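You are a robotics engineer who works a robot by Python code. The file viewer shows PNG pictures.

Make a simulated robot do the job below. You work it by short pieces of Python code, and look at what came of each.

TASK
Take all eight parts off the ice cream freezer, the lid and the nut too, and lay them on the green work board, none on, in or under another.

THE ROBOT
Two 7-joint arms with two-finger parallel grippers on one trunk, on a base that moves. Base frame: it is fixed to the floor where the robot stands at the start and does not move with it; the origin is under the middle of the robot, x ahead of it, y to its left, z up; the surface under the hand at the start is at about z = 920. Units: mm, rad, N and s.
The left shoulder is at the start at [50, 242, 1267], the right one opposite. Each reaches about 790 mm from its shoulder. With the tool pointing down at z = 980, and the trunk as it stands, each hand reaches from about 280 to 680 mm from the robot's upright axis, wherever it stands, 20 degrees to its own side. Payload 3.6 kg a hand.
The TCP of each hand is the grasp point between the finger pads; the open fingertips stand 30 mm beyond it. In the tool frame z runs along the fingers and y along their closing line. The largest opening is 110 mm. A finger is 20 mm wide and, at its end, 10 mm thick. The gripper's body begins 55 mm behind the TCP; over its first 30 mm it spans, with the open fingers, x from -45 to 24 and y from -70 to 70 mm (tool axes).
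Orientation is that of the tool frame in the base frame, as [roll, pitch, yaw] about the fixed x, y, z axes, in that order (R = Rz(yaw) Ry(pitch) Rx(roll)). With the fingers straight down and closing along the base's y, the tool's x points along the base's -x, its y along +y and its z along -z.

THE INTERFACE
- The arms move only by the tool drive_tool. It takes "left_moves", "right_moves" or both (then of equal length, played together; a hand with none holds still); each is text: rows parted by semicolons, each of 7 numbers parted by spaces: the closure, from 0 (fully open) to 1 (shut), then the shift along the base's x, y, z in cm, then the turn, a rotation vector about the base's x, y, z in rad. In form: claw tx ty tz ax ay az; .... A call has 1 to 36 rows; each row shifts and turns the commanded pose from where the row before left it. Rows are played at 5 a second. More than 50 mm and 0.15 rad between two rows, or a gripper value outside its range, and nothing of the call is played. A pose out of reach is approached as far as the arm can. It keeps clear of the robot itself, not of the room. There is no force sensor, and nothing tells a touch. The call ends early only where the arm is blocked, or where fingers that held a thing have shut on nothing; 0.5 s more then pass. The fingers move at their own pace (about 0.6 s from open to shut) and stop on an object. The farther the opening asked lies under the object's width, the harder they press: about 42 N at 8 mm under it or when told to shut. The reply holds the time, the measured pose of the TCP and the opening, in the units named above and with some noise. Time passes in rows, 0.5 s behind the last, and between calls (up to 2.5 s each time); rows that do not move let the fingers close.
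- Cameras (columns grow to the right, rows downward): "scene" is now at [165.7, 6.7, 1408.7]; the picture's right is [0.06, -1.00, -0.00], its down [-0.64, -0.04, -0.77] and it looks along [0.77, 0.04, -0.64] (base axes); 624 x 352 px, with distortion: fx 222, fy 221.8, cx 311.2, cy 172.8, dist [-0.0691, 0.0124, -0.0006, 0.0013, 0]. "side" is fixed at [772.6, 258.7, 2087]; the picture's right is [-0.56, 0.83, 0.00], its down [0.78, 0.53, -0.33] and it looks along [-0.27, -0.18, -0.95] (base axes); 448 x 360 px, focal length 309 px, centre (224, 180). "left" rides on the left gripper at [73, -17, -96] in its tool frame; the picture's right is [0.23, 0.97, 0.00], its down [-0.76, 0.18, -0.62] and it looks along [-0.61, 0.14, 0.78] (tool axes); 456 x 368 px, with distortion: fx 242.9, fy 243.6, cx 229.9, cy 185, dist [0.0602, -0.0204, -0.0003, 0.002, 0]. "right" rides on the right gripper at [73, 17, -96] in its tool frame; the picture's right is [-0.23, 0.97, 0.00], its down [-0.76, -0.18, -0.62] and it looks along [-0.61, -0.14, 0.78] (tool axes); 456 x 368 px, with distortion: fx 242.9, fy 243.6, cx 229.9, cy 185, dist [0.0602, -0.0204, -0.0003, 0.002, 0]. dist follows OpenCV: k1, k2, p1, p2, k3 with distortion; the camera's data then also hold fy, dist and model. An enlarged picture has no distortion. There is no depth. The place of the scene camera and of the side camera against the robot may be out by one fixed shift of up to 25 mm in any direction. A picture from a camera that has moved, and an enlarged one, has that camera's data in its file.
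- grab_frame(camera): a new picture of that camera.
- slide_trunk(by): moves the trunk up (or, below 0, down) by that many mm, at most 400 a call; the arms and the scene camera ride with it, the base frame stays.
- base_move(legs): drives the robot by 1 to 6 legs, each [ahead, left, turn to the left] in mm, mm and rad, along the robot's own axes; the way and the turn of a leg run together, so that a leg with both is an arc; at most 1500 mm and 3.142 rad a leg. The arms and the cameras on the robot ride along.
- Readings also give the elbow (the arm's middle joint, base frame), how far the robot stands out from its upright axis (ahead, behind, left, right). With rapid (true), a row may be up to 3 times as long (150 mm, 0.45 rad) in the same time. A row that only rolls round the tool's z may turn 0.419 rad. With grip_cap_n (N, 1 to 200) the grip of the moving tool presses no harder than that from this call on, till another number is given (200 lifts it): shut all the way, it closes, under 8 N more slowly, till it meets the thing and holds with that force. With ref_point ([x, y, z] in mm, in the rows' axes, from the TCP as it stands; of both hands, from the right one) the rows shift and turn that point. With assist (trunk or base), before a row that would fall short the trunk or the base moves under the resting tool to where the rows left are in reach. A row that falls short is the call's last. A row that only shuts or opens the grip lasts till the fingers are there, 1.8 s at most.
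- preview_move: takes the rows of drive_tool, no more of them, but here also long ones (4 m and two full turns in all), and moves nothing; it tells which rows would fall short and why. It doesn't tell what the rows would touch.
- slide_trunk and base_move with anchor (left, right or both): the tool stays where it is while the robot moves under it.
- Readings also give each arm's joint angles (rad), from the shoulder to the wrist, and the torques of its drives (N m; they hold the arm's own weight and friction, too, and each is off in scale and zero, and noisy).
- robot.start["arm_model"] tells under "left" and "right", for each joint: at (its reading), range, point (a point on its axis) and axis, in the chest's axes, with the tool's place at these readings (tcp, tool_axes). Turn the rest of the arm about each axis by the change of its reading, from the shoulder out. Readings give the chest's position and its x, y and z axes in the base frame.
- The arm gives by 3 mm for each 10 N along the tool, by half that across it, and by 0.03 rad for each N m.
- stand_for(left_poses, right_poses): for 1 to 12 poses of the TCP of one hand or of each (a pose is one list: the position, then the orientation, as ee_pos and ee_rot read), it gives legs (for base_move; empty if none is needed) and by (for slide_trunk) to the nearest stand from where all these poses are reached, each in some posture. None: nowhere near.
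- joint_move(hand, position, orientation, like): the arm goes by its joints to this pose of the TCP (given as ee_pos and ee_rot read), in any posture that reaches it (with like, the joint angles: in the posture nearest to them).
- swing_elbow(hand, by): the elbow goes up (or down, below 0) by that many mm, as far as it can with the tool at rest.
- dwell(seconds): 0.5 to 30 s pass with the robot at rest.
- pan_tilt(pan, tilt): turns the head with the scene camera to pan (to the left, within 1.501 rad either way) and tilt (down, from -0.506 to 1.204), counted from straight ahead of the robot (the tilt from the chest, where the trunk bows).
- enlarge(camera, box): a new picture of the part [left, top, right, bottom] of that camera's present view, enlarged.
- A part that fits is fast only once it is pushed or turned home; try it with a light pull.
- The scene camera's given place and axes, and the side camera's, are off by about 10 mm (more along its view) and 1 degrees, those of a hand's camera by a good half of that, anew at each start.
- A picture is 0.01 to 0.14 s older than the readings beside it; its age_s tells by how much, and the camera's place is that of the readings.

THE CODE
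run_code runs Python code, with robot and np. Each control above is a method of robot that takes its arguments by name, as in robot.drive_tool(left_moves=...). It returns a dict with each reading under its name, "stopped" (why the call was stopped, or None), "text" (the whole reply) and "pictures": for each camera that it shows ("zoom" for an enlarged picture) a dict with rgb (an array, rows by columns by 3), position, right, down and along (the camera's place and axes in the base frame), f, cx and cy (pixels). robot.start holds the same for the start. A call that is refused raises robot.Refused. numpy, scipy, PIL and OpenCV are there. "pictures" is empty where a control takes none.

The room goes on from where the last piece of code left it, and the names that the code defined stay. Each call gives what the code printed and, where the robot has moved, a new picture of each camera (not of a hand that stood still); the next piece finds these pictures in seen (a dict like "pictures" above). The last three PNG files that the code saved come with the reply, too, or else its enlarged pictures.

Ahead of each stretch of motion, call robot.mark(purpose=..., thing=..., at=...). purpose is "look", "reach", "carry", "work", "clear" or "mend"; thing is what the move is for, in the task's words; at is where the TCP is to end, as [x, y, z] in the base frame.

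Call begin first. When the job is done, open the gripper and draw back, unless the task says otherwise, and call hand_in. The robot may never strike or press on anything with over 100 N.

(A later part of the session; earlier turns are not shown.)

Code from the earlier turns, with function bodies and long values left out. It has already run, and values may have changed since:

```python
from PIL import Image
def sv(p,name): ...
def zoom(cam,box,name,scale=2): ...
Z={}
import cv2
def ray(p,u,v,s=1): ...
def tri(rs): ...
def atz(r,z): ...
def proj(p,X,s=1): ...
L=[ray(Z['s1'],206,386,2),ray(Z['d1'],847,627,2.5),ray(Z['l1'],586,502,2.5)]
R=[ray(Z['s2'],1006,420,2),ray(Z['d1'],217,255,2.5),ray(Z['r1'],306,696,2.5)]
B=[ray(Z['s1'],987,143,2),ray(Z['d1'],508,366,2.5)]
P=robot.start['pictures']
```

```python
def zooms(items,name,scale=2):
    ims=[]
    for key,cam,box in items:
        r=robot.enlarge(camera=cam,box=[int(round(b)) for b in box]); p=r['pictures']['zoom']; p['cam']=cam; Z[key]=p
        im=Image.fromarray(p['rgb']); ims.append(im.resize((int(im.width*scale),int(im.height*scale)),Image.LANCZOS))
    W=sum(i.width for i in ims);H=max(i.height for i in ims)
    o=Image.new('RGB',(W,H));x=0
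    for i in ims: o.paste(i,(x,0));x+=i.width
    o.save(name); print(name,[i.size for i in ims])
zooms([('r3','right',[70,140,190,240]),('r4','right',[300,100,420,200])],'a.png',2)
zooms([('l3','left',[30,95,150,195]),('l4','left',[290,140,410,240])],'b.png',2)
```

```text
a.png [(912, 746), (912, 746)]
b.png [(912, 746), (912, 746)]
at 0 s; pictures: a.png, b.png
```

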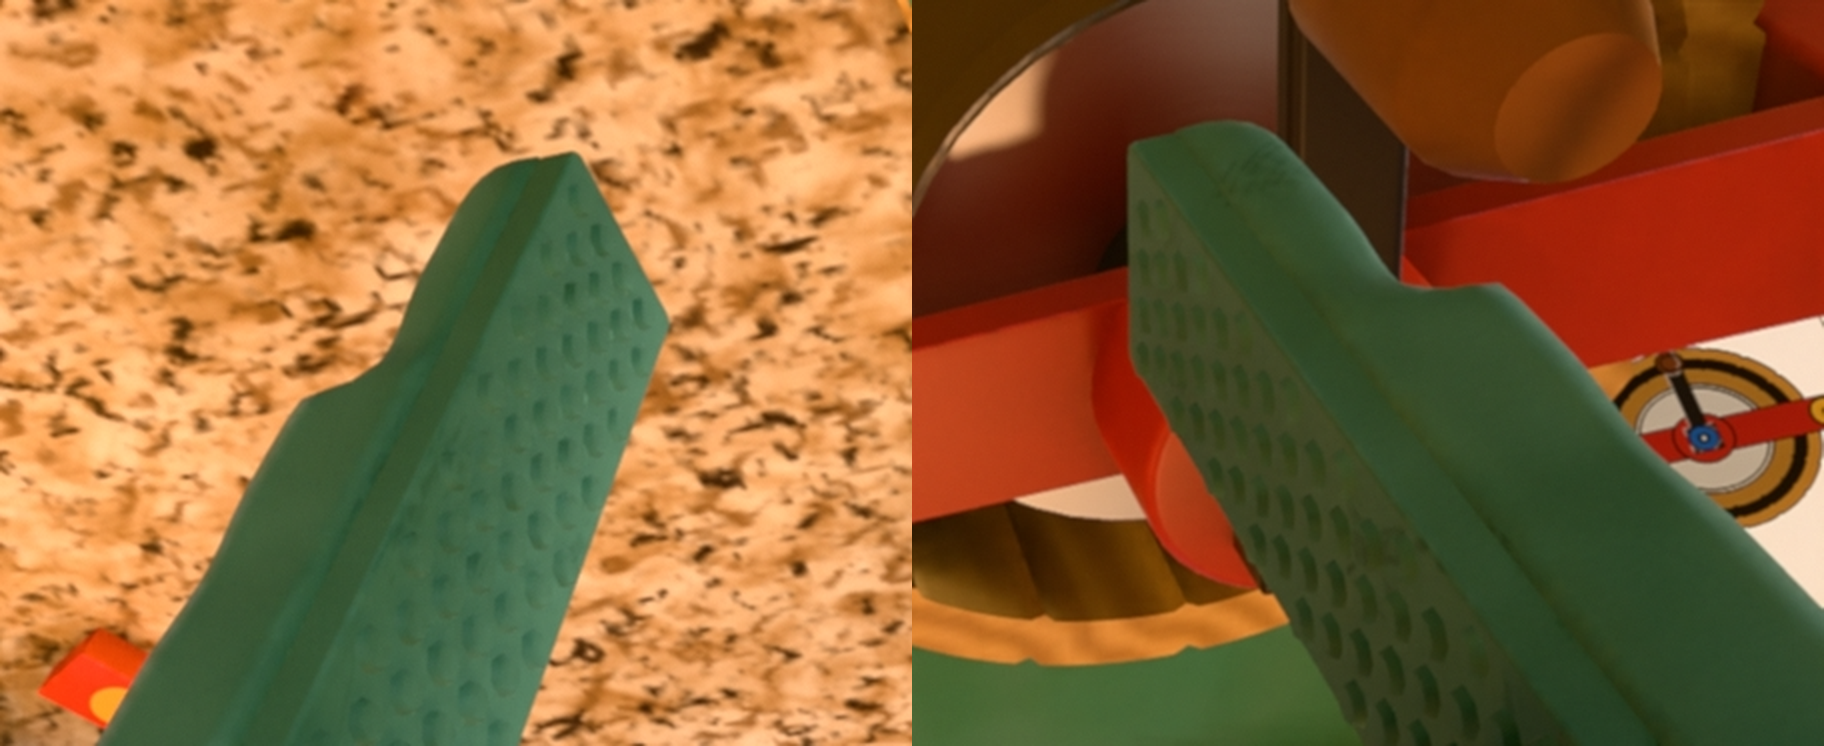

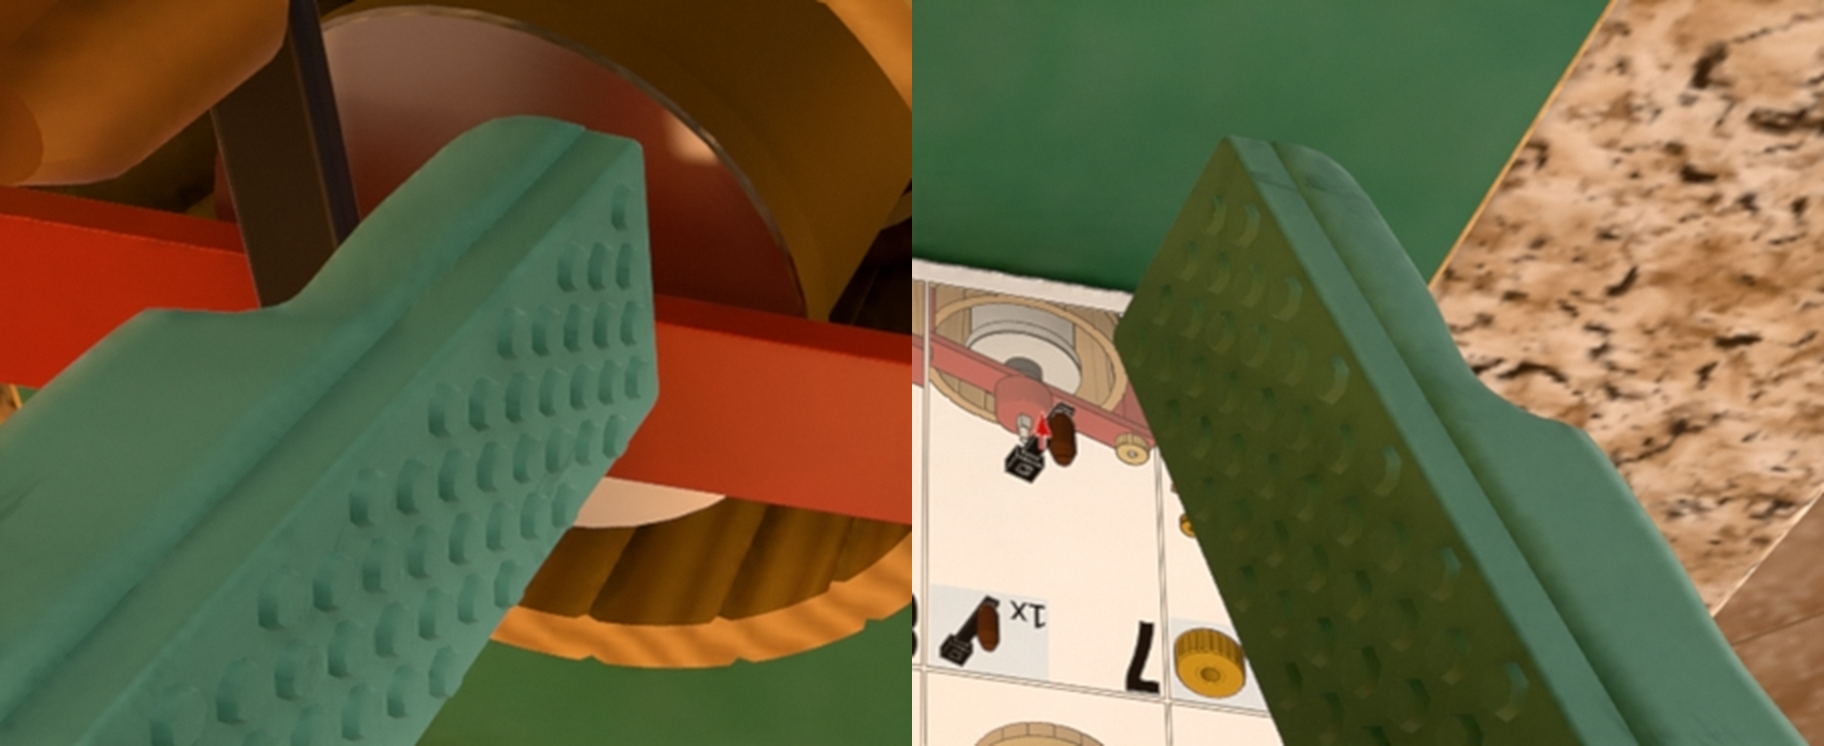

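```python
zooms([('s5','scene',[420,260,524,319]),('s6','scene',[80,250,184,309])],'a.png',1.5)
zooms([('r5','right',[120,30,200,95]),('r6','right',[190,195,270,260]),('l5','left',[376,50,456,115])],'b.png',1.25)
zooms([('d4','side',[295,190,370,250]),('d5','side',[70,180,145,240]),('d6','side',[155,205,230,265])],'c.png',1.25)
```

```text
a.png [(936, 525), (936, 525)]
b.png [(570, 466), (570, 466), (570, 466)]
c.png [(560, 450), (560, 450), (560, 450)]
at 0 s; pictures: a.png, b.png, c.png
```

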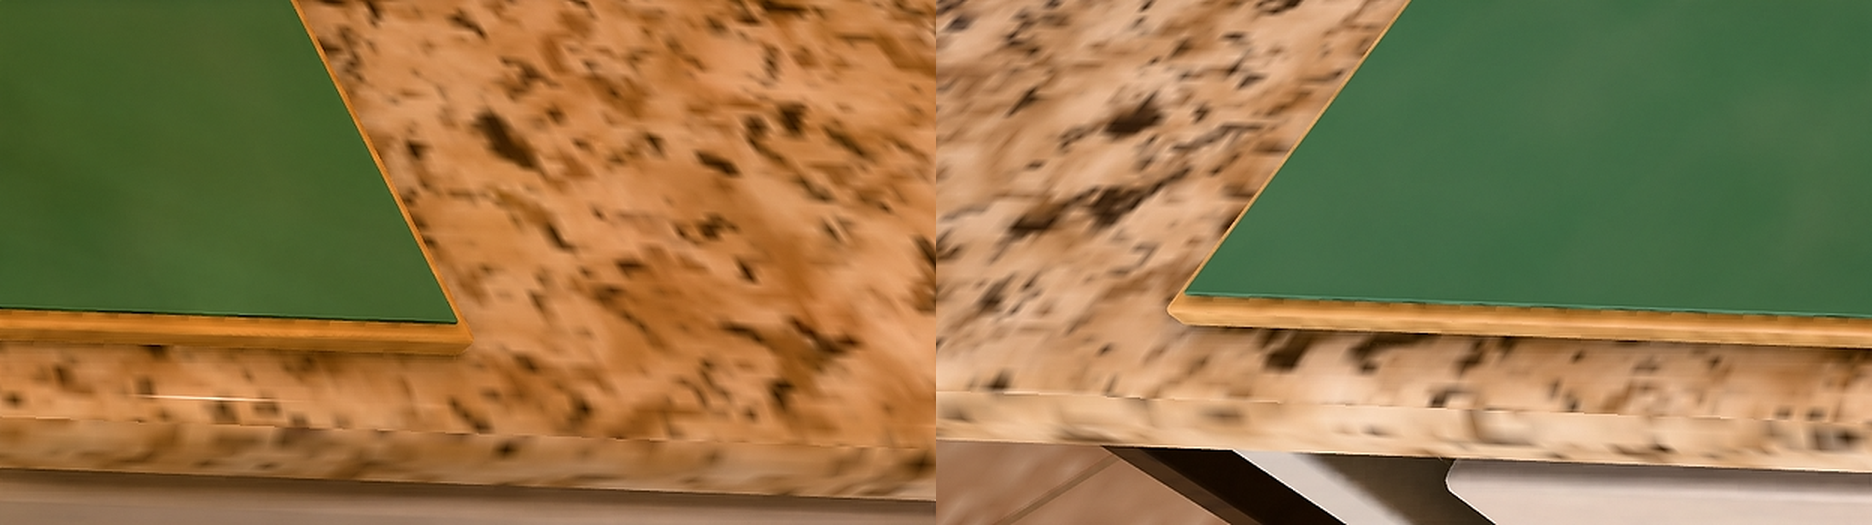

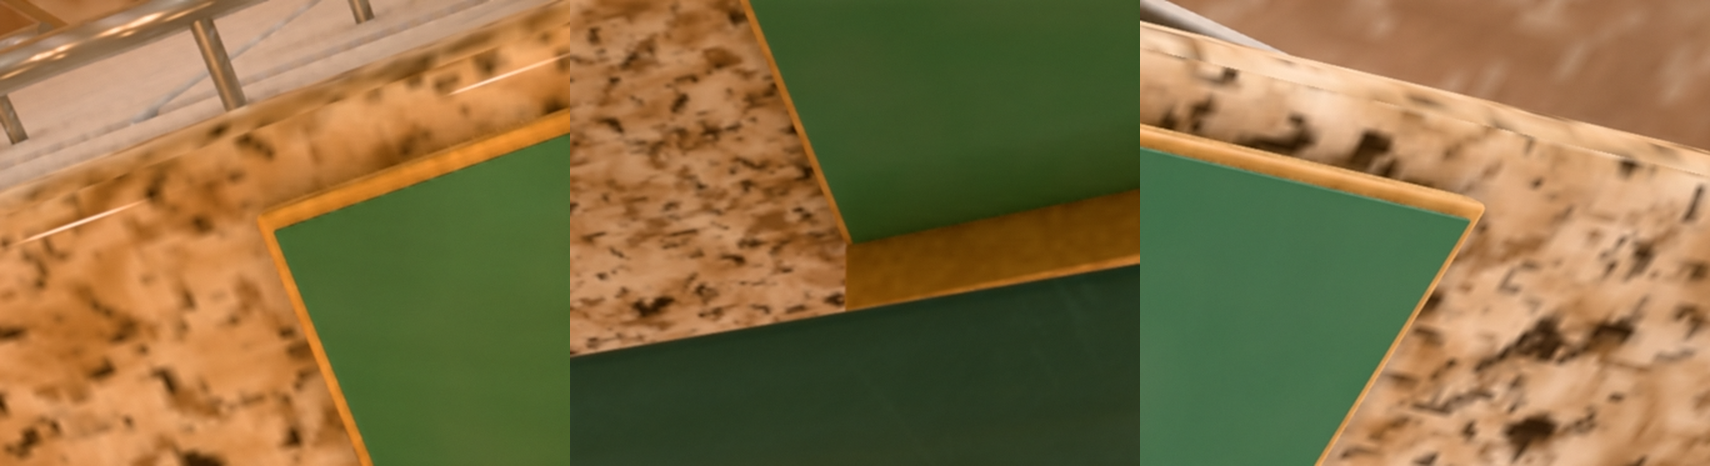

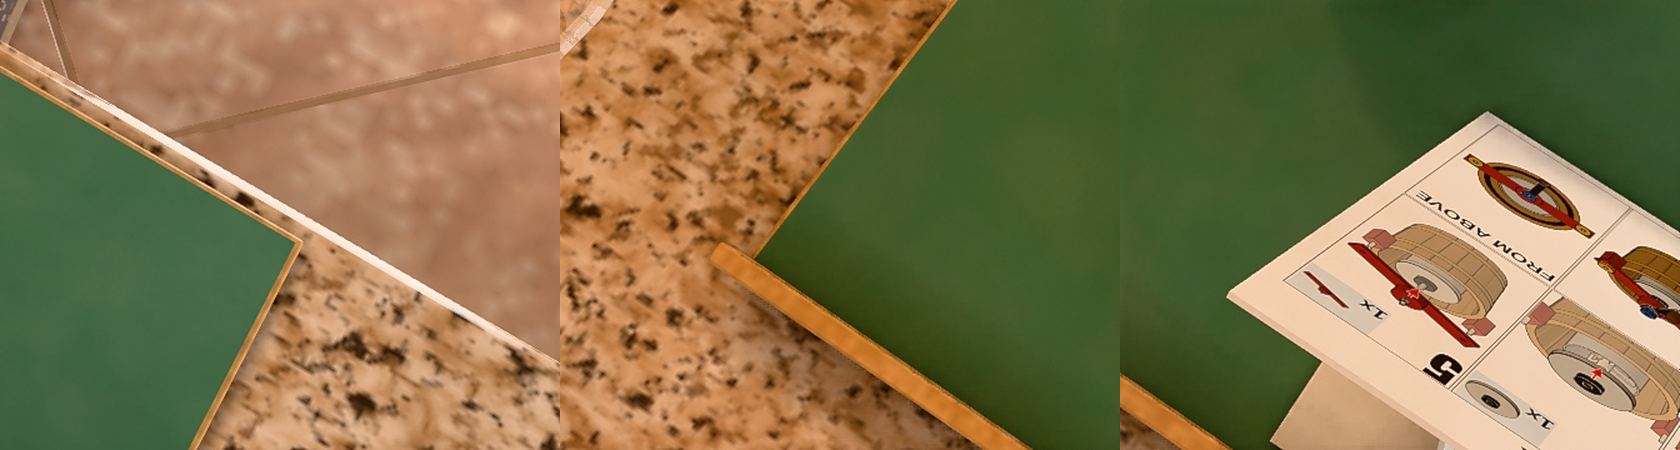

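```python
from scipy.spatial.transform import Rotation as Ro
from scipy.optimize import least_squares
for k in Z: Z[k]['cam']={'s':'scene','d':'side','r':'right','l':'left'}[k[0]]
S0=robot.start
def toolpt(st,h,p): return np.array(st[h+'_ee_pos'])+Ro.from_euler('xyz',st[h+'_ee_rot']).apply(p)
OBS=[]  # (pic,u,v,scale,name or 3D,sigma px)
def ob(k,u,v,s,n,sg=1.0): OBS.append((Z[k],u,v,s,n,sg))
for k,u,v,s,h,p in [('r3',576,152,2,'right',(10,-55,30)),('r3',670,322,2,'right',(-10,-55,30)),('r4',216,144,2,'right',(10,55,30)),('r4',219,362,2,'right',(-10,55,30)),
 ('l3',641,142,2,'left',(10,-55,30)),('l3',658,400,2,'left',(-10,-55,30)),('l4',315,135,2,'left',(10,55,30)),('l4',201,330,2,'left',(-10,55,30)),
 ('s3',792,598,2,'right',(10,-55,30)),('s3',710,545,2,'right',(-10,-55,30)),('s3',188,572,2,'right',(10,55,30)),
 ('s4',286,532,2,'left',(10,55,30)),('s4',361,479,2,'left',(-10,55,30)),('s4',1050,556,2,'left',(10,-55,30)),
 ('d3',750,750,2.5,'right',(-10,55,30)),('d3',404,546,2.5,'right',(-10,-55,30))]:
    X=toolpt(S0,h,p); ob(k,u,v,s,X,2.0); print(k,(u,v),proj(Z[k],X,s).round())
for n,l in {'studL':[('s1',206,377,2),('d1',846,624,2.5),('l1',585,510,2.5),('r2',1098,549,2.5)],
 'studR':[('s2',1007,411,2),('d1',216,252,2.5),('r1',307,706,2.5)],
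 'nutL':[('s1',206,387,2),('d1',847,627,2.5),('l1',586,502,2.5)],
 'nutR':[('s2',1005,420,2),('d1',217,255,2.5),('r1',306,697,2.5)],
 'blue':[('s1',987,143,2),('s2',330,146,2),('d1',508,366,2.5)],
 'handle':[('s2',508,343,2),('s1',1168,343,2),('d1',667,88,2.5),('r2',587,416,2.5),('l2',176,464,2.5)],
 'fNL':[('s1',81,528,2),('d1',934,628,2.5),('l1',745,372,2.5)],
 'fFL':[('s1',103,386,2),('d1',868,730,2.5),('l1',722,565,2.5)],
 'fNR':[('s2',1140,567,2),('d1',212,207,2.5),('r1',141,570,2.5)],
 'fFR':[('d1',143,292,2.5),('r1',200,761,2.5)],
 'sheetLR':[('l1',752,458,2.5),('d6',367,111,1.25)],
 'sheetUR':[('s4',1148,393,2),('d6',107,292,1.25)],
 'bNR':[('d1',240,113,2.5),('s5',457,323,1.5),('r5',275,231,1.25)],
 'bNL':[('d4',297,242,1.25),('s6',250,293,1.5),('l5',330,221,1.25)],
 'bFR':[('s2',793,302,2),('r6',283,244,1.25)]}.items():
    for k,u,v,s in l: ob(k,u,v,s,n)
CAMS=['scene','side','right','left']
CAL={c:np.zeros(6) for c in CAMS}
def cor(p,c=None):
    if c is None: c=CAL[p['cam']]
    Rm=np.array([p['right'],p['down'],p['along']]).T
    q=dict(p); q['position']=np.array(p['position'])+Rm@c[:3]
    R2=Rm@Ro.from_rotvec(c[3:]).as_matrix(); q['right'],q['down'],q['along']=R2.T
    return q
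PT={}
def ba(verbose=True):
    names=sorted({o[4] for o in OBS if isinstance(o[4],str)})
    for n in names:
        if n not in PT: PT[n]=tri([ray(cor(o[0]),o[1],o[2],o[3]) for o in OBS if isinstance(o[4],str) and o[4]==n])[0]
    x0=np.concatenate([CAL[c] for c in CAMS]+[PT[n] for n in names])
    def f(x):
        cs={c:x[6*i:6*i+6] for i,c in enumerate(CAMS)}; ps={n:x[24+3*i:27+3*i] for i,n in enumerate(names)}
        r=[]
        for p,u,v,s,n,sg in OBS:
            X=ps[n] if isinstance(n,str) else n
            r.extend((proj(cor(p,cs[p['cam']]),X)-np.array([u,v])/s)/sg)
        for c in CAMS:
            k=1 if c in('scene','side') else .55
            r.extend(cs[c][:3]/(10*k)); r.extend(cs[c][3:]/(0.015*k))
        return np.array(r)
    so=least_squares(f,x0,loss='soft_l1',x_scale='jac'); x=so.x
    cov=np.sqrt(np.diag(np.linalg.inv(so.jac.T@so.jac)))
    for i,c in enumerate(CAMS): CAL[c]=x[6*i:6*i+6]; print(c,CAL[c][:3].round(1),CAL[c][3:].round(4))
    for i,n in enumerate(names): PT[n]=x[24+3*i:27+3*i]; print(n,PT[n].round(1),cov[24+3*i:27+3*i].round(1))
    r=f(x)[:2*len(OBS)].reshape(-1,2)
    print('rms',np.sqrt((r**2).mean()))
    for o,e in zip(OBS,r):
        if np.linalg.norm(e)>2: print('  res',o[0]['cam'],o[1:5],e.round(1))
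ba()
```

```text
r3 (576, 152) [506. 121.]
r3 (670, 322) [611. 313.]
r4 (216, 144) [227. 119.]
r4 (219, 362) [223. 358.]
l3 (641, 142) [774. 139.]
l3 (658, 400) [777. 382.]
l4 (315, 135) [291. 111.]
l4 (201, 330) [182. 306.]
s3 (792, 598) [850. 612.]
s3 (710, 545) [760. 551.]
s3 (188, 572) [228. 591.]
s4 (286, 532) [249. 556.]
s4 (361, 479) [329. 494.]
s4 (1050, 556) [1043.  579.]
d3 (750, 750) [754. 664.]
d3 (404, 546) [412. 460.]
scene [ 0.9  7.8 -8.3] [ 0.0131 -0.0003 -0.0036]
side [ 2.  -6.3 -5.8] [0.0125 0.0005 0.0031]
right [-1.6  0.6 -8.3] [ 0.0055 -0.0087  0.0176]
left [ 3.8 -3.1 12.7] [-0.0001 -0.0044  0.0058]
bFR [ 810.5 -303.9  931.8] [7.8 3.7 6.9]
bNL [328.9 469.6 931.8] [2.5 2.8 3. ]
bNR [ 354.2 -321.1  927.6] [1.9 1.7 2.7]
blue [ 473.3  -72.2 1201.4] [1.1 0.4 1.2]
fFL [ 488.2   60.5 1138. ] [1.4 0.5 1.6]
fFR [ 495.1 -203.3 1138.3] [1.3 0.8 1.6]
fNL [ 451.3   59.3 1139.6] [1.3 0.6 1.4]
fNR [ 459.8 -204.4 1138.2] [1.1 0.7 1.3]
handle [ 387.7  -75.3 1231.4] [0.6 0.3 0.6]
nutL [ 469.6   40.9 1153.7] [1.3 0.5 1.4]
nutR [ 476.8 -185.1 1152.7] [1.1 0.7 1.3]
sheetLR [601.   52.9 935.8] [2.4 1.  2.9]
sheetUR [ 752.6   56.2 1193.1] [2.2 1.  2.8]
studL [ 469.7   40.9 1155.6] [1.3 0.4 1.4]
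studR [ 477.1 -185.1 1154.4] [1.1 0.7 1.3]
rms 0.6415654871446365
  res left (201, 330, 2, array([ 346.22253357,  144.86342355, 1323.25776861])) [-1.   2.2]
  res scene (710, 545, 2, array([ 374.67249852, -244.87631015, 1279.7474694 ])) [-0.5 -2. ]
  res left (745, 372, 2.5, 'fNL') [-2.4  0. ]
at 0 s; pictures: none, as the robot has not moved
```

```python
from PIL import ImageDraw
def circ(c,r,z,n=48): return [np.array([c[0]+r*np.cos(t),c[1]+r*np.sin(t),z]) for t in np.linspace(0,2*np.pi,n+1)]
def overlay(p,curves,name,s=2,gamma=1):
    a=p['rgb']
    if gamma!=1: a=(255*(a/255.)**gamma).astype(np.uint8)
    im=Image.fromarray(a); im=im.resize((int(im.width*s),int(im.height*s)),Image.LANCZOS); d=ImageDraw.Draw(im); q=cor(p)
    for cv in curves:
        d.line([tuple(proj(q,X,s)) for X in cv],fill=(0,255,255),width=1)
    if name: im.save(name)
    return im
C=np.array([473.3,-72.2])
cv=[circ(C,14,1201.4),circ(C,14,1183),circ(C,26,1168),circ(C,26,1138.5),circ(PT['nutL'],16,1153.5),circ(PT['nutL'],16,1139),circ(PT['nutR'],16,1152.7),circ(PT['nutR'],16,1138.5),circ(PT['handle'],12,1222),circ(C,54,1106),circ(C,100,1106),circ(C,88,1106),circ(C,17,1106)]
overlay(Z['s1'],cv,'a.png',2,.7);overlay(Z['d1'],cv,'b.png',2.5,.7)
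zooms([('s7','scene',[280,135,450,290])],'c.png'); overlay(Z['s7'],cv+[circ(C,85,930)],'c.png',2.5,.7)
```

```text
c.png [(1248, 700)]
at 0 s; pictures: a.png, b.png, c.png
```

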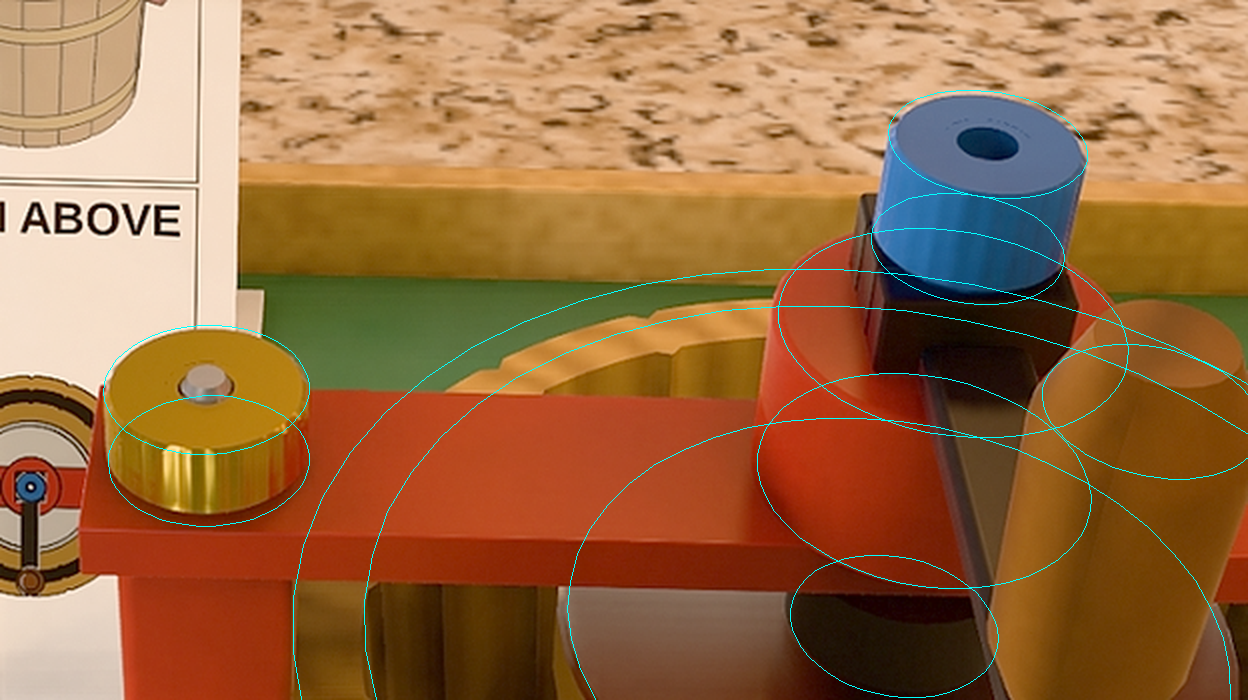

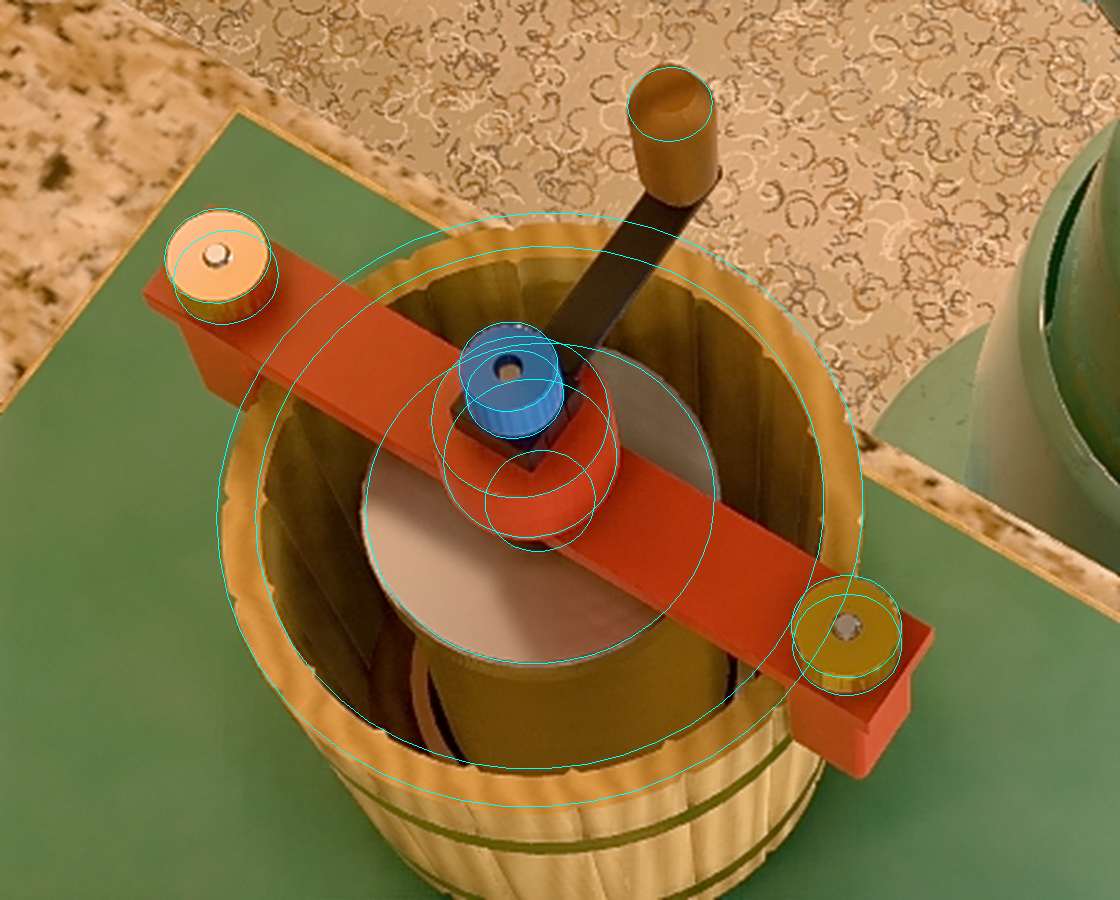

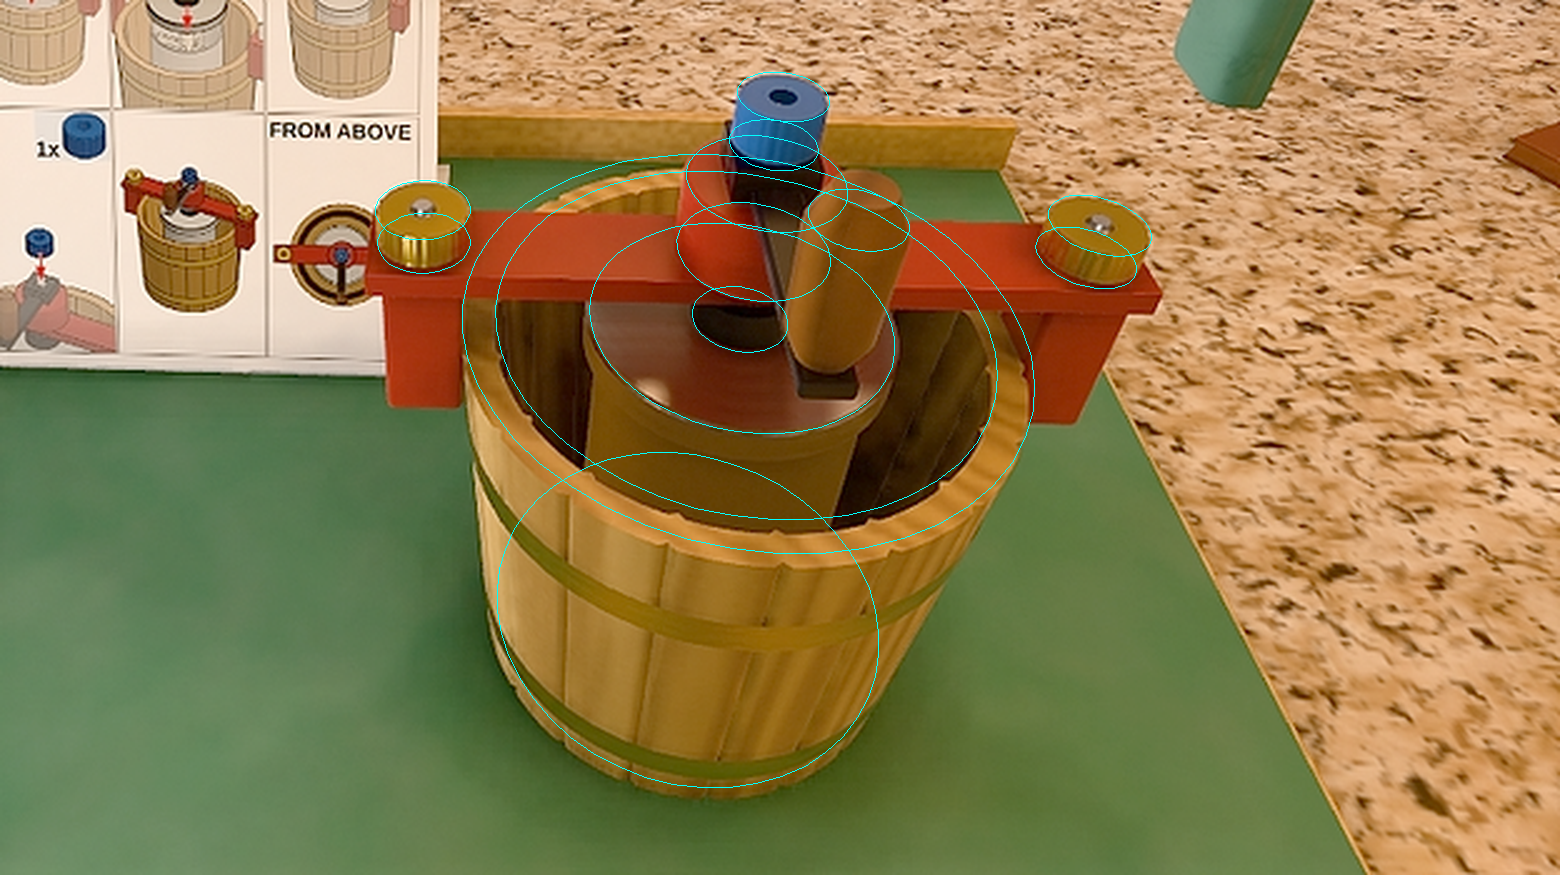

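```python
from scipy.interpolate import PchipInterpolator
RD=Ro.from_matrix(np.diag([-1.,1,-1]))
ST=robot.start
def pose(h,st=None):
    st=st or ST; return np.array(st[h+'_ee_pos']),Ro.from_euler('xyz',st[h+'_ee_rot'])
def show(st=None,hs=('left','right')):
    st=st or ST
    print('t',st['clock'],'stopped',st['stopped'],'chest',st['chest position'])
    for h in hs:
        p,R=pose(h,st); e=(R*RD.inv()).as_euler('zxy')
        print(h,p,'yaw,tx,ty',e.round(3),'gap',st[h+'_finger_gap'],'\n   q',st[h+'_joint angles'],'\n   tq',st[h+'_joint torques'],'elb',st[h+'_elbow'])
CMD={h:np.r_[pose(h)[0],0.,110.] for h in('left','right')}  # x y z yaw gap
def fmt(rows): return '; '.join(' '.join('%.4f'%v for v in r) for r in rows)
def path(start,wps,v=35,w=0.145,n=None,rnd=25):
    """wps: [x,y,z,yaw,gap]; rounded polyline with eased ends -> array of states"""
    P=[np.array(start,float)]+[np.array(x,float) for x in wps]
    pts=[P[0]]
    for i in range(1,len(P)-1):
        a,b,c=P[i-1],P[i],P[i+1]; la=np.linalg.norm((b-a)[:3])+1e-6; lc=np.linalg.norm((c-b)[:3])+1e-6
        p0=b+(a-b)*min(.5,rnd/la); p2=b+(c-b)*min(.5,rnd/lc)
        for t in np.linspace(0,1,9): pts.append((1-t)**2*p0+2*t*(1-t)*b+t*t*p2)
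    pts.append(P[-1]); pts=np.array(pts); d=np.diff(pts,axis=0)
    cost=np.maximum(np.linalg.norm(d[:,:3],axis=1)/v,np.abs(d[:,3])/w)+1e-6; s=np.r_[0,np.cumsum(cost)]
    def prof(n):
        k=np.arange(n); return np.minimum(1,np.minimum((k+1)/2.5,(n-k)/3.0))
    if n is None:
        n=1
        while prof(n).sum()<s[-1]: n+=1
    u=np.r_[0,np.cumsum(prof(n))]; u=u/u[-1]*s[-1]
    return np.array([np.interp(u,s,pts[:,j]) for j in range(5)]).T
def rows_of(S):
    d=np.diff(S,axis=0)
    return [[float(np.clip(1-S[i+1,4]/110,0,1)),*(d[i,:3]/10),0,0,d[i,3]] for i in range(len(d))]
def play(SS,**kw):
    global ST
    n=len(next(iter(SS.values())))-1
    for i in range(0,n,36):
        r=robot.drive_tool(**{h+'_moves':fmt(rows_of(S[i:i+37])) for h,S in SS.items()},**kw); ST=r
        for h,S in SS.items(): CMD[h]=S[min(i+36,n)].copy()
        if r['stopped']: print('STOPPED',r['text']); raise RuntimeError(r['stopped'])
    return r
def go(h,wps,v=35,w=0.145,rnd=25,n=None,**kw):
    return play({h:path(CMD[h],wps,v,w,n,rnd)},**kw)
def prev(h,wps,start=None):
    S=np.array([CMD[h] if start is None else start]+list(wps),float)
    print(robot.preview_move(**{h+'_moves':fmt(rows_of(S))})['text'])
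for yaw in (-4.7,-5.2,-5.6):
    prev('right',[[420,-140,1300,yaw/2,70],[473,-72,1270,yaw,50],[473,-72,1217,yaw,50],[473,-72,1217,yaw/2,50],[473,-72,1217,0,50],[473,-72,1217,0.4,50],[473,-72,1217,0.8,50]])
```

```text
right hand would fall short: row 7 (row 7: joint 7 at its end (1 is at the shoulder); short by 2.0 mm and 0.401 rad; another posture of the arm reaches the last pose; with assist the robot looks for a place from which the rows are in reach)
right hand would fall short: row 7 (row 7: joint 7 at its end (1 is at the shoulder); short by 2.0 mm and 0.401 rad; another posture of the arm reaches the last pose; with assist the robot looks for a place from which the rows are in reach)
right hand would fall short: row 7 (row 7: joint 7 at its end (1 is at the shoulder); short by 2.0 mm and 0.401 rad; another posture of the arm reaches the last pose; with assist the robot looks for a place from which the rows are in reach)
at 0 s; pictures: scene, side
```

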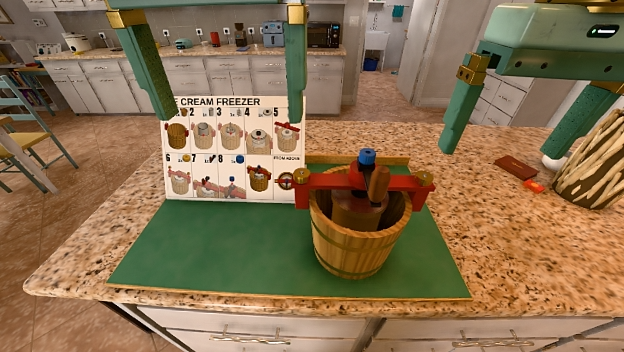

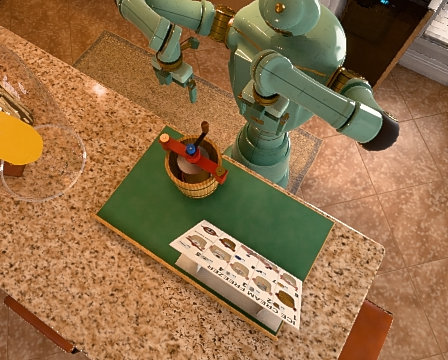

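```python
robot.mark(purpose='reach',thing='blue nut',at=[473.3,-72.2,1218])
S=path(CMD['right'],[[450,-100,1290,-3.7,58],[473.3,-72.2,1245,-4.8,50]],rnd=40)
print(len(S))
play({'right':S}); show()
def live(cam):
    p=robot.grab_frame(camera=cam)['pictures'][cam]; p['cam']=cam; return p
def zat(key,cam,X,half,name=None,s=2,curves=(),gamma=1):
    p=live(cam); u,v=proj(cor(p),X); H,W=p['rgb'].shape[:2]; hv=half*H/W
    u=np.clip(u,half,W-half); v=np.clip(v,hv,H-hv)
    q=robot.enlarge(camera=cam,box=[int(u-half),int(v-hv),int(u+half),int(v+hv)])['pictures']['zoom']; q['cam']=cam; Z[key]=q
    return overlay(q,curves,name,s,gamma)
def tips(h,st=None):
    st=st or ST; g=st[h+'_finger_gap']/2
    return [[toolpt(st,h,p) for p in[(10,s*g,10),(10,s*g,30),(-10,s*g,30),(-10,s*g,10)]] for s in(1,-1)]
cv=[circ(C,13.5,1201.4),circ(C,4.3,1201.4)]+tips('right')
S1=ST
zat('r7','right',[473,-72,1205],75,'a.png',2.5,cv);zat('s8','scene',[473,-72,1205],52,'b.png',2,cv)
```

```text
36
t 7.6 stopped None chest [31.0, 0.4, 1268.5]
left [ 336.4   89.7 1353.6] yaw,tx,ty [0.002 0.002 0.003] gap 110.0 
   q [2.339, 0.471, -1.463, 1.765, -1.712, 2.304, -2.56] 
   tq [12.07, -0.43, 4.3, -3.4, -0.07, -0.11, 0.11] elb [274.3, 354.1, 1452.3]
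right [ 471.9  -72.3 1243.9] yaw,tx,ty [ 1.488 -0.004  0.004] gap 51.0 
   q [1.887, 0.325, -1.353, 1.464, -2.292, 2.412, 1.93] 
   tq [15.95, 0.64, 7.4, -0.9, -0.1, -0.1, 0.03] elb [345.0, -314.7, 1343.2]
at 8 s; pictures: scene, right, side, a.png, b.png
```

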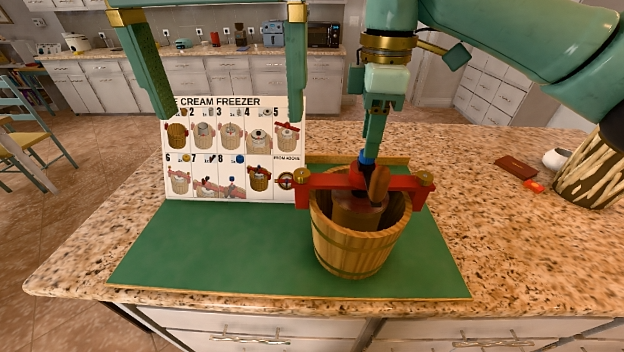

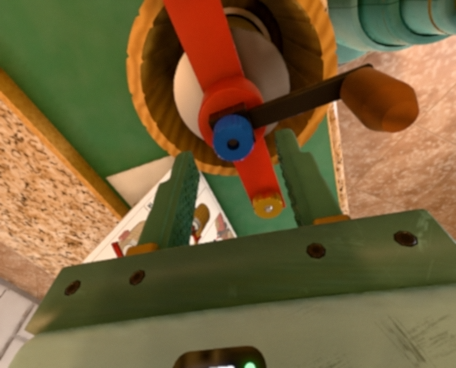

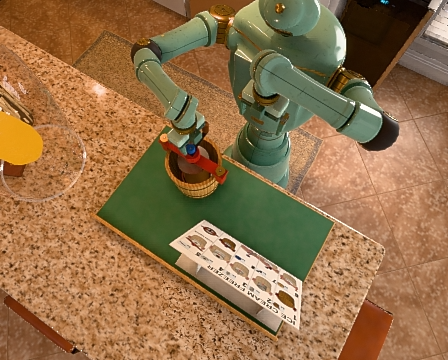

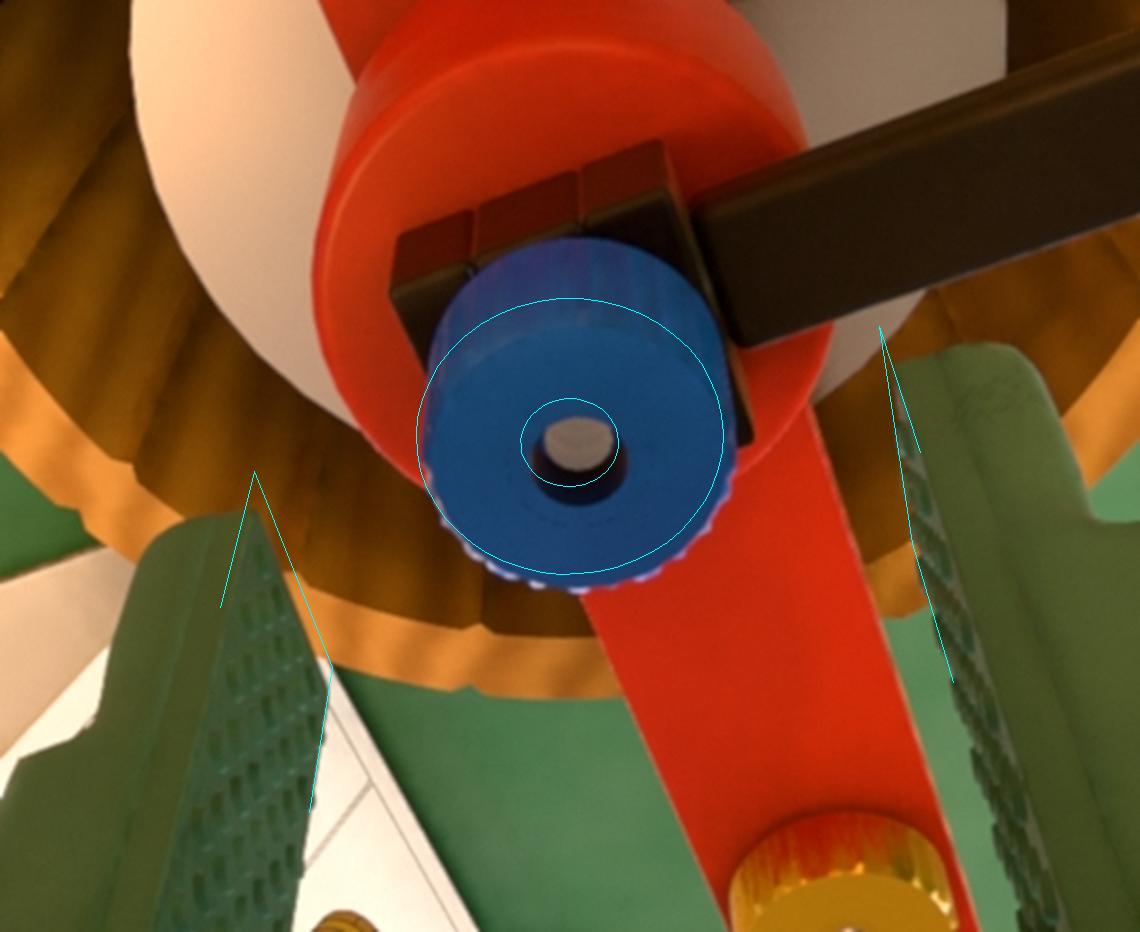

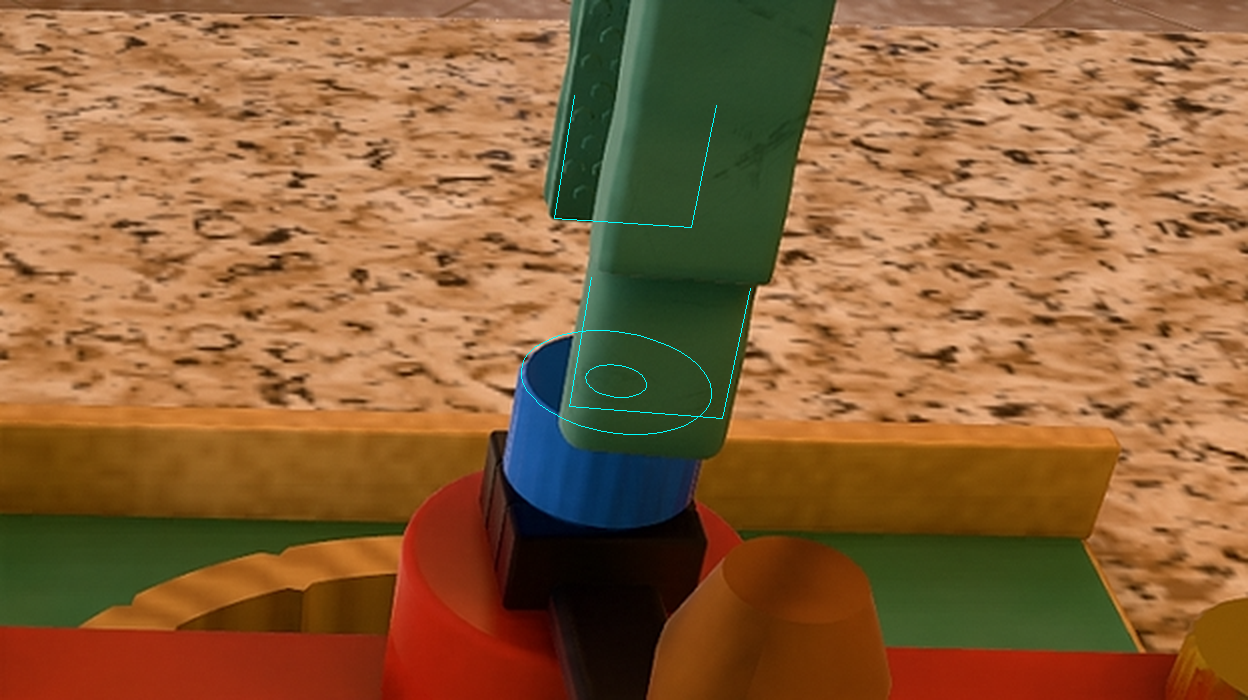

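```python
zat('r8','right',PT['studL'],45,'a.png',2);zat('r9','right',PT['handle'],55,'b.png',2)
for k,n in[('r8','studL'),('r8','fNL'),('r8','fFL'),('r9','handle')]: print(k,n,proj(cor(Z[k]),PT[n],2))
zat('d7','side',[473,-72,1205],38,'c.png',2.5,cv)
```

```text
r8 studL [466.15062843 379.4400558 ]
r8 fNL [642.0914657 354.1692944]
r8 fFL [333.2263458 427.585522 ]
r9 handle [463.28774702 375.93093723]
at 8 s; pictures: a.png, b.png, c.png
```

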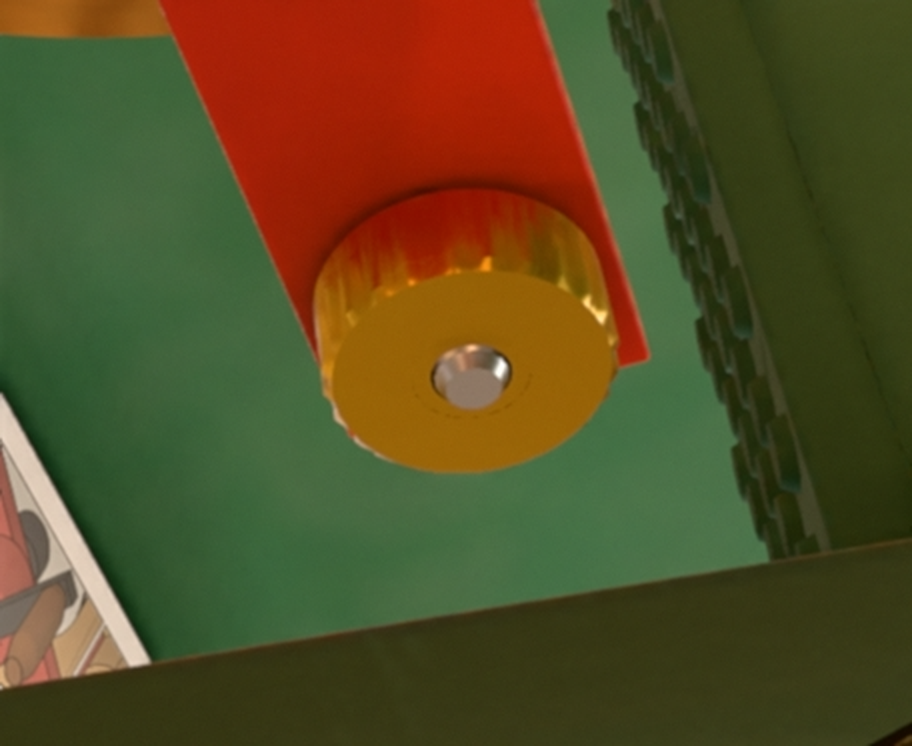

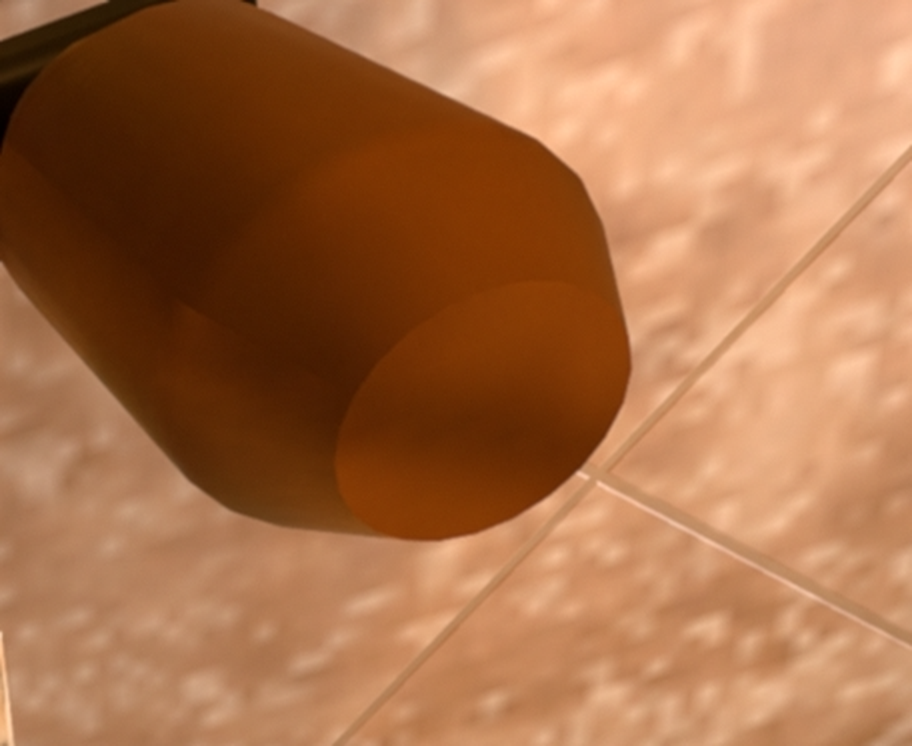

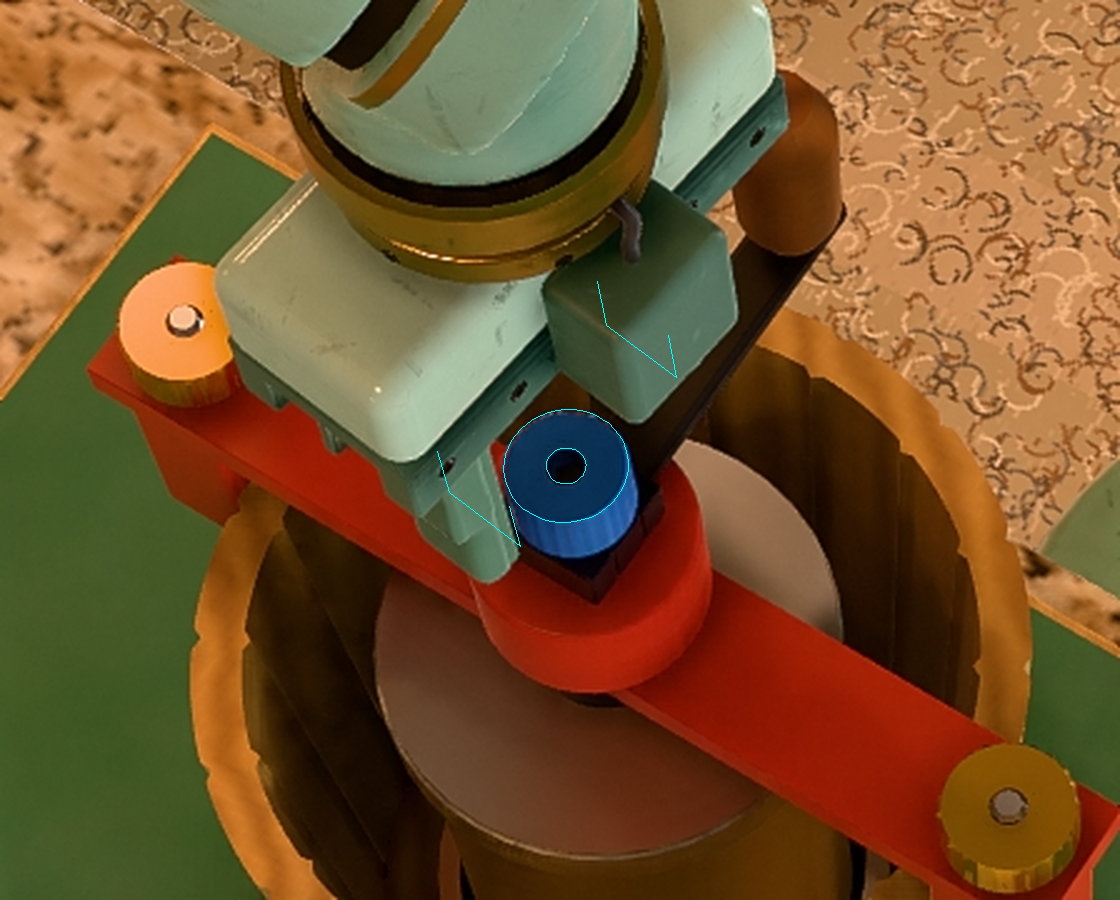

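```python
ob('r7',580,461,2.5,'blue');ob('r8',472,388,2,'studL');ob('r8',472,374,2,'nutL');ob('r8',649,358,2,'fNL');ob('r9',484,410,2,'handle')
g=S1['right_finger_gap']/2
for k,u,v,s,p in[('r7',255,510,2.5,(10,-g,30)),('r7',332,675,2.5,(-10,-g,30)),('r7',892,362,2.5,(10,g,30)),('s8',552,218,2,(-10,-g,30))]: ob(k,u,v,s,toolpt(S1,'right',p),4)
ba()
```

```text
scene [ 0.8  8.7 -8. ] [ 0.0183 -0.     -0.0047]
side [  6.6 -12.1  -1.1] [ 0.0087 -0.0036  0.0017]
right [-2.  -0.5 -9.3] [-0.0001 -0.0051  0.0172]
left [ 4.1 -3.2 12.5] [-0.0011 -0.0067  0.0055]
bFR [ 807.7 -301.1  938.7] [5.  2.  4.7]
bNL [329.2 465.6 935.5] [1.3 2.1 2.1]
bNR [ 355.6 -319.8  930.2] [1.2 1.1 2.4]
blue [ 472.4  -71.6 1203.3] [0.3 0.3 0.6]
fFL [ 486.8   60.2 1140.5] [0.7 0.5 1.1]
fFR [ 494.5 -202.4 1140.6] [0.9 0.5 1.3]
fNL [ 450.    58.8 1142.1] [0.4 0.5 0.9]
fNR [ 459.5 -203.4 1140.2] [0.8 0.5 1.1]
handle [ 386.6  -74.6 1233.1] [0.3 0.2 0.4]
nutL [ 468.3   40.7 1156.1] [0.3 0.4 0.8]
nutR [ 476.3 -184.2 1154.8] [0.7 0.4 1. ]
sheetLR [599.9  52.2 938.5] [1.2 0.9 2.3]
sheetUR [ 749.4   56.5 1196.6] [1.2 1.  1.8]
studL [ 468.5   40.8 1158. ] [0.4 0.4 0.8]
studR [ 476.5 -184.2 1156.5] [0.8 0.4 1. ]
rms 0.8747335298328754
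  res right (216, 144, 2, array([ 354.60748053, -134.88820176, 1279.85266114])) [-2.3  0.7]
  res right (219, 362, 2, array([ 374.60743702, -134.87634871, 1279.81266116])) [-2.6  1.6]
  res left (201, 330, 2, array([ 346.22253357,  144.86342355, 1323.25776861])) [-1.1  2.3]
  res right (587, 416, 2.5, 'handle') [3.7 0.4]
  res left (745, 372, 2.5, 'fNL') [-2.9 -0.2]
  res right (255, 510, 2.5, array([ 496.36314035,  -84.49555046, 1213.84882176])) [-0.1 -3.3]
  res right (892, 362, 2.5, array([ 445.53996014,  -80.25635448, 1214.03204524])) [-1.6 -2.8]
at 8 s; pictures: none, as the robot has not moved
```

```python
def sync(h):
    CMD[h][:3]=pose(h)[0]
def grip(h,gap,**kw):
    global ST
    ST=robot.drive_tool(**{h+'_moves':fmt([[1-gap/110,0,0,0,0,0,0]])},**kw); CMD[h][4]=gap
    if ST['stopped']: print('STOPPED',ST['text'])
def turn(h,ang,dz=0,step=0.145):
    n=int(np.ceil(abs(ang)/step)); a=CMD[h].copy(); b=a.copy(); b[3]+=ang; b[2]+=dz
    return play({h:np.linspace(a,b,n+1)})
sync('right')
go('right',[[472.5,-71.7,1220,-4.8,50]],v=20); show(hs=['right'])
grip('right',0); show(hs=['right'])
robot.mark(purpose='work',thing='blue nut',at=[472.5,-71.7,1221])
turn('right',1.45,0.8); show(hs=['right'])
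C=np.array([472.4,-71.7])
cv=[circ(C,13.5,1203.3),circ(C,4.3,1203.3)]+tips('right')
zat('t','right',[473,-72,1205],75,'a.png',2,cv);zat('t','scene',[473,-72,1205],52,'b.png',2,cv)
```

```text
t 8.7 stopped None chest [30.9, 0.4, 1268.5]
right [ 472.3  -72.5 1221.8] yaw,tx,ty [ 1.488 -0.004  0.004] gap 51.0 
   q [1.829, 0.337, -1.347, 1.504, -2.307, 2.374, 1.97] 
   tq [16.84, 0.03, 7.26, -0.96, -0.06, -0.05, 0.09] elb [350.7, -320.0, 1328.3]
t 10.2 stopped None chest [32.5, 0.3, 1267.5]
right [ 474.6  -73.  1220.8] yaw,tx,ty [ 1.49  -0.003  0.004] gap 26.1 
   q [1.829, 0.339, -1.347, 1.506, -2.307, 2.372, 1.97] 
   tq [16.87, 0.39, 7.27, 0.27, 0.25, 0.42, 0.07] elb [350.7, -320.0, 1328.3]
t 12.6 stopped None chest [31.7, -1.2, 1268.0]
right [ 473.4  -71.8 1220.1] yaw,tx,ty [ 2.939e+00  0.000e+00 -2.000e-03] gap 25.7 
   q [1.957, 0.356, -1.527, 1.513, -2.046, 2.152, 0.639] 
   tq [18.57, -0.4, 9.03, -1.28, 0.28, -0.28, 0.01] elb [340.1, -321.2, 1359.0]
at 13 s; pictures: scene, right, side, a.png, b.png
```

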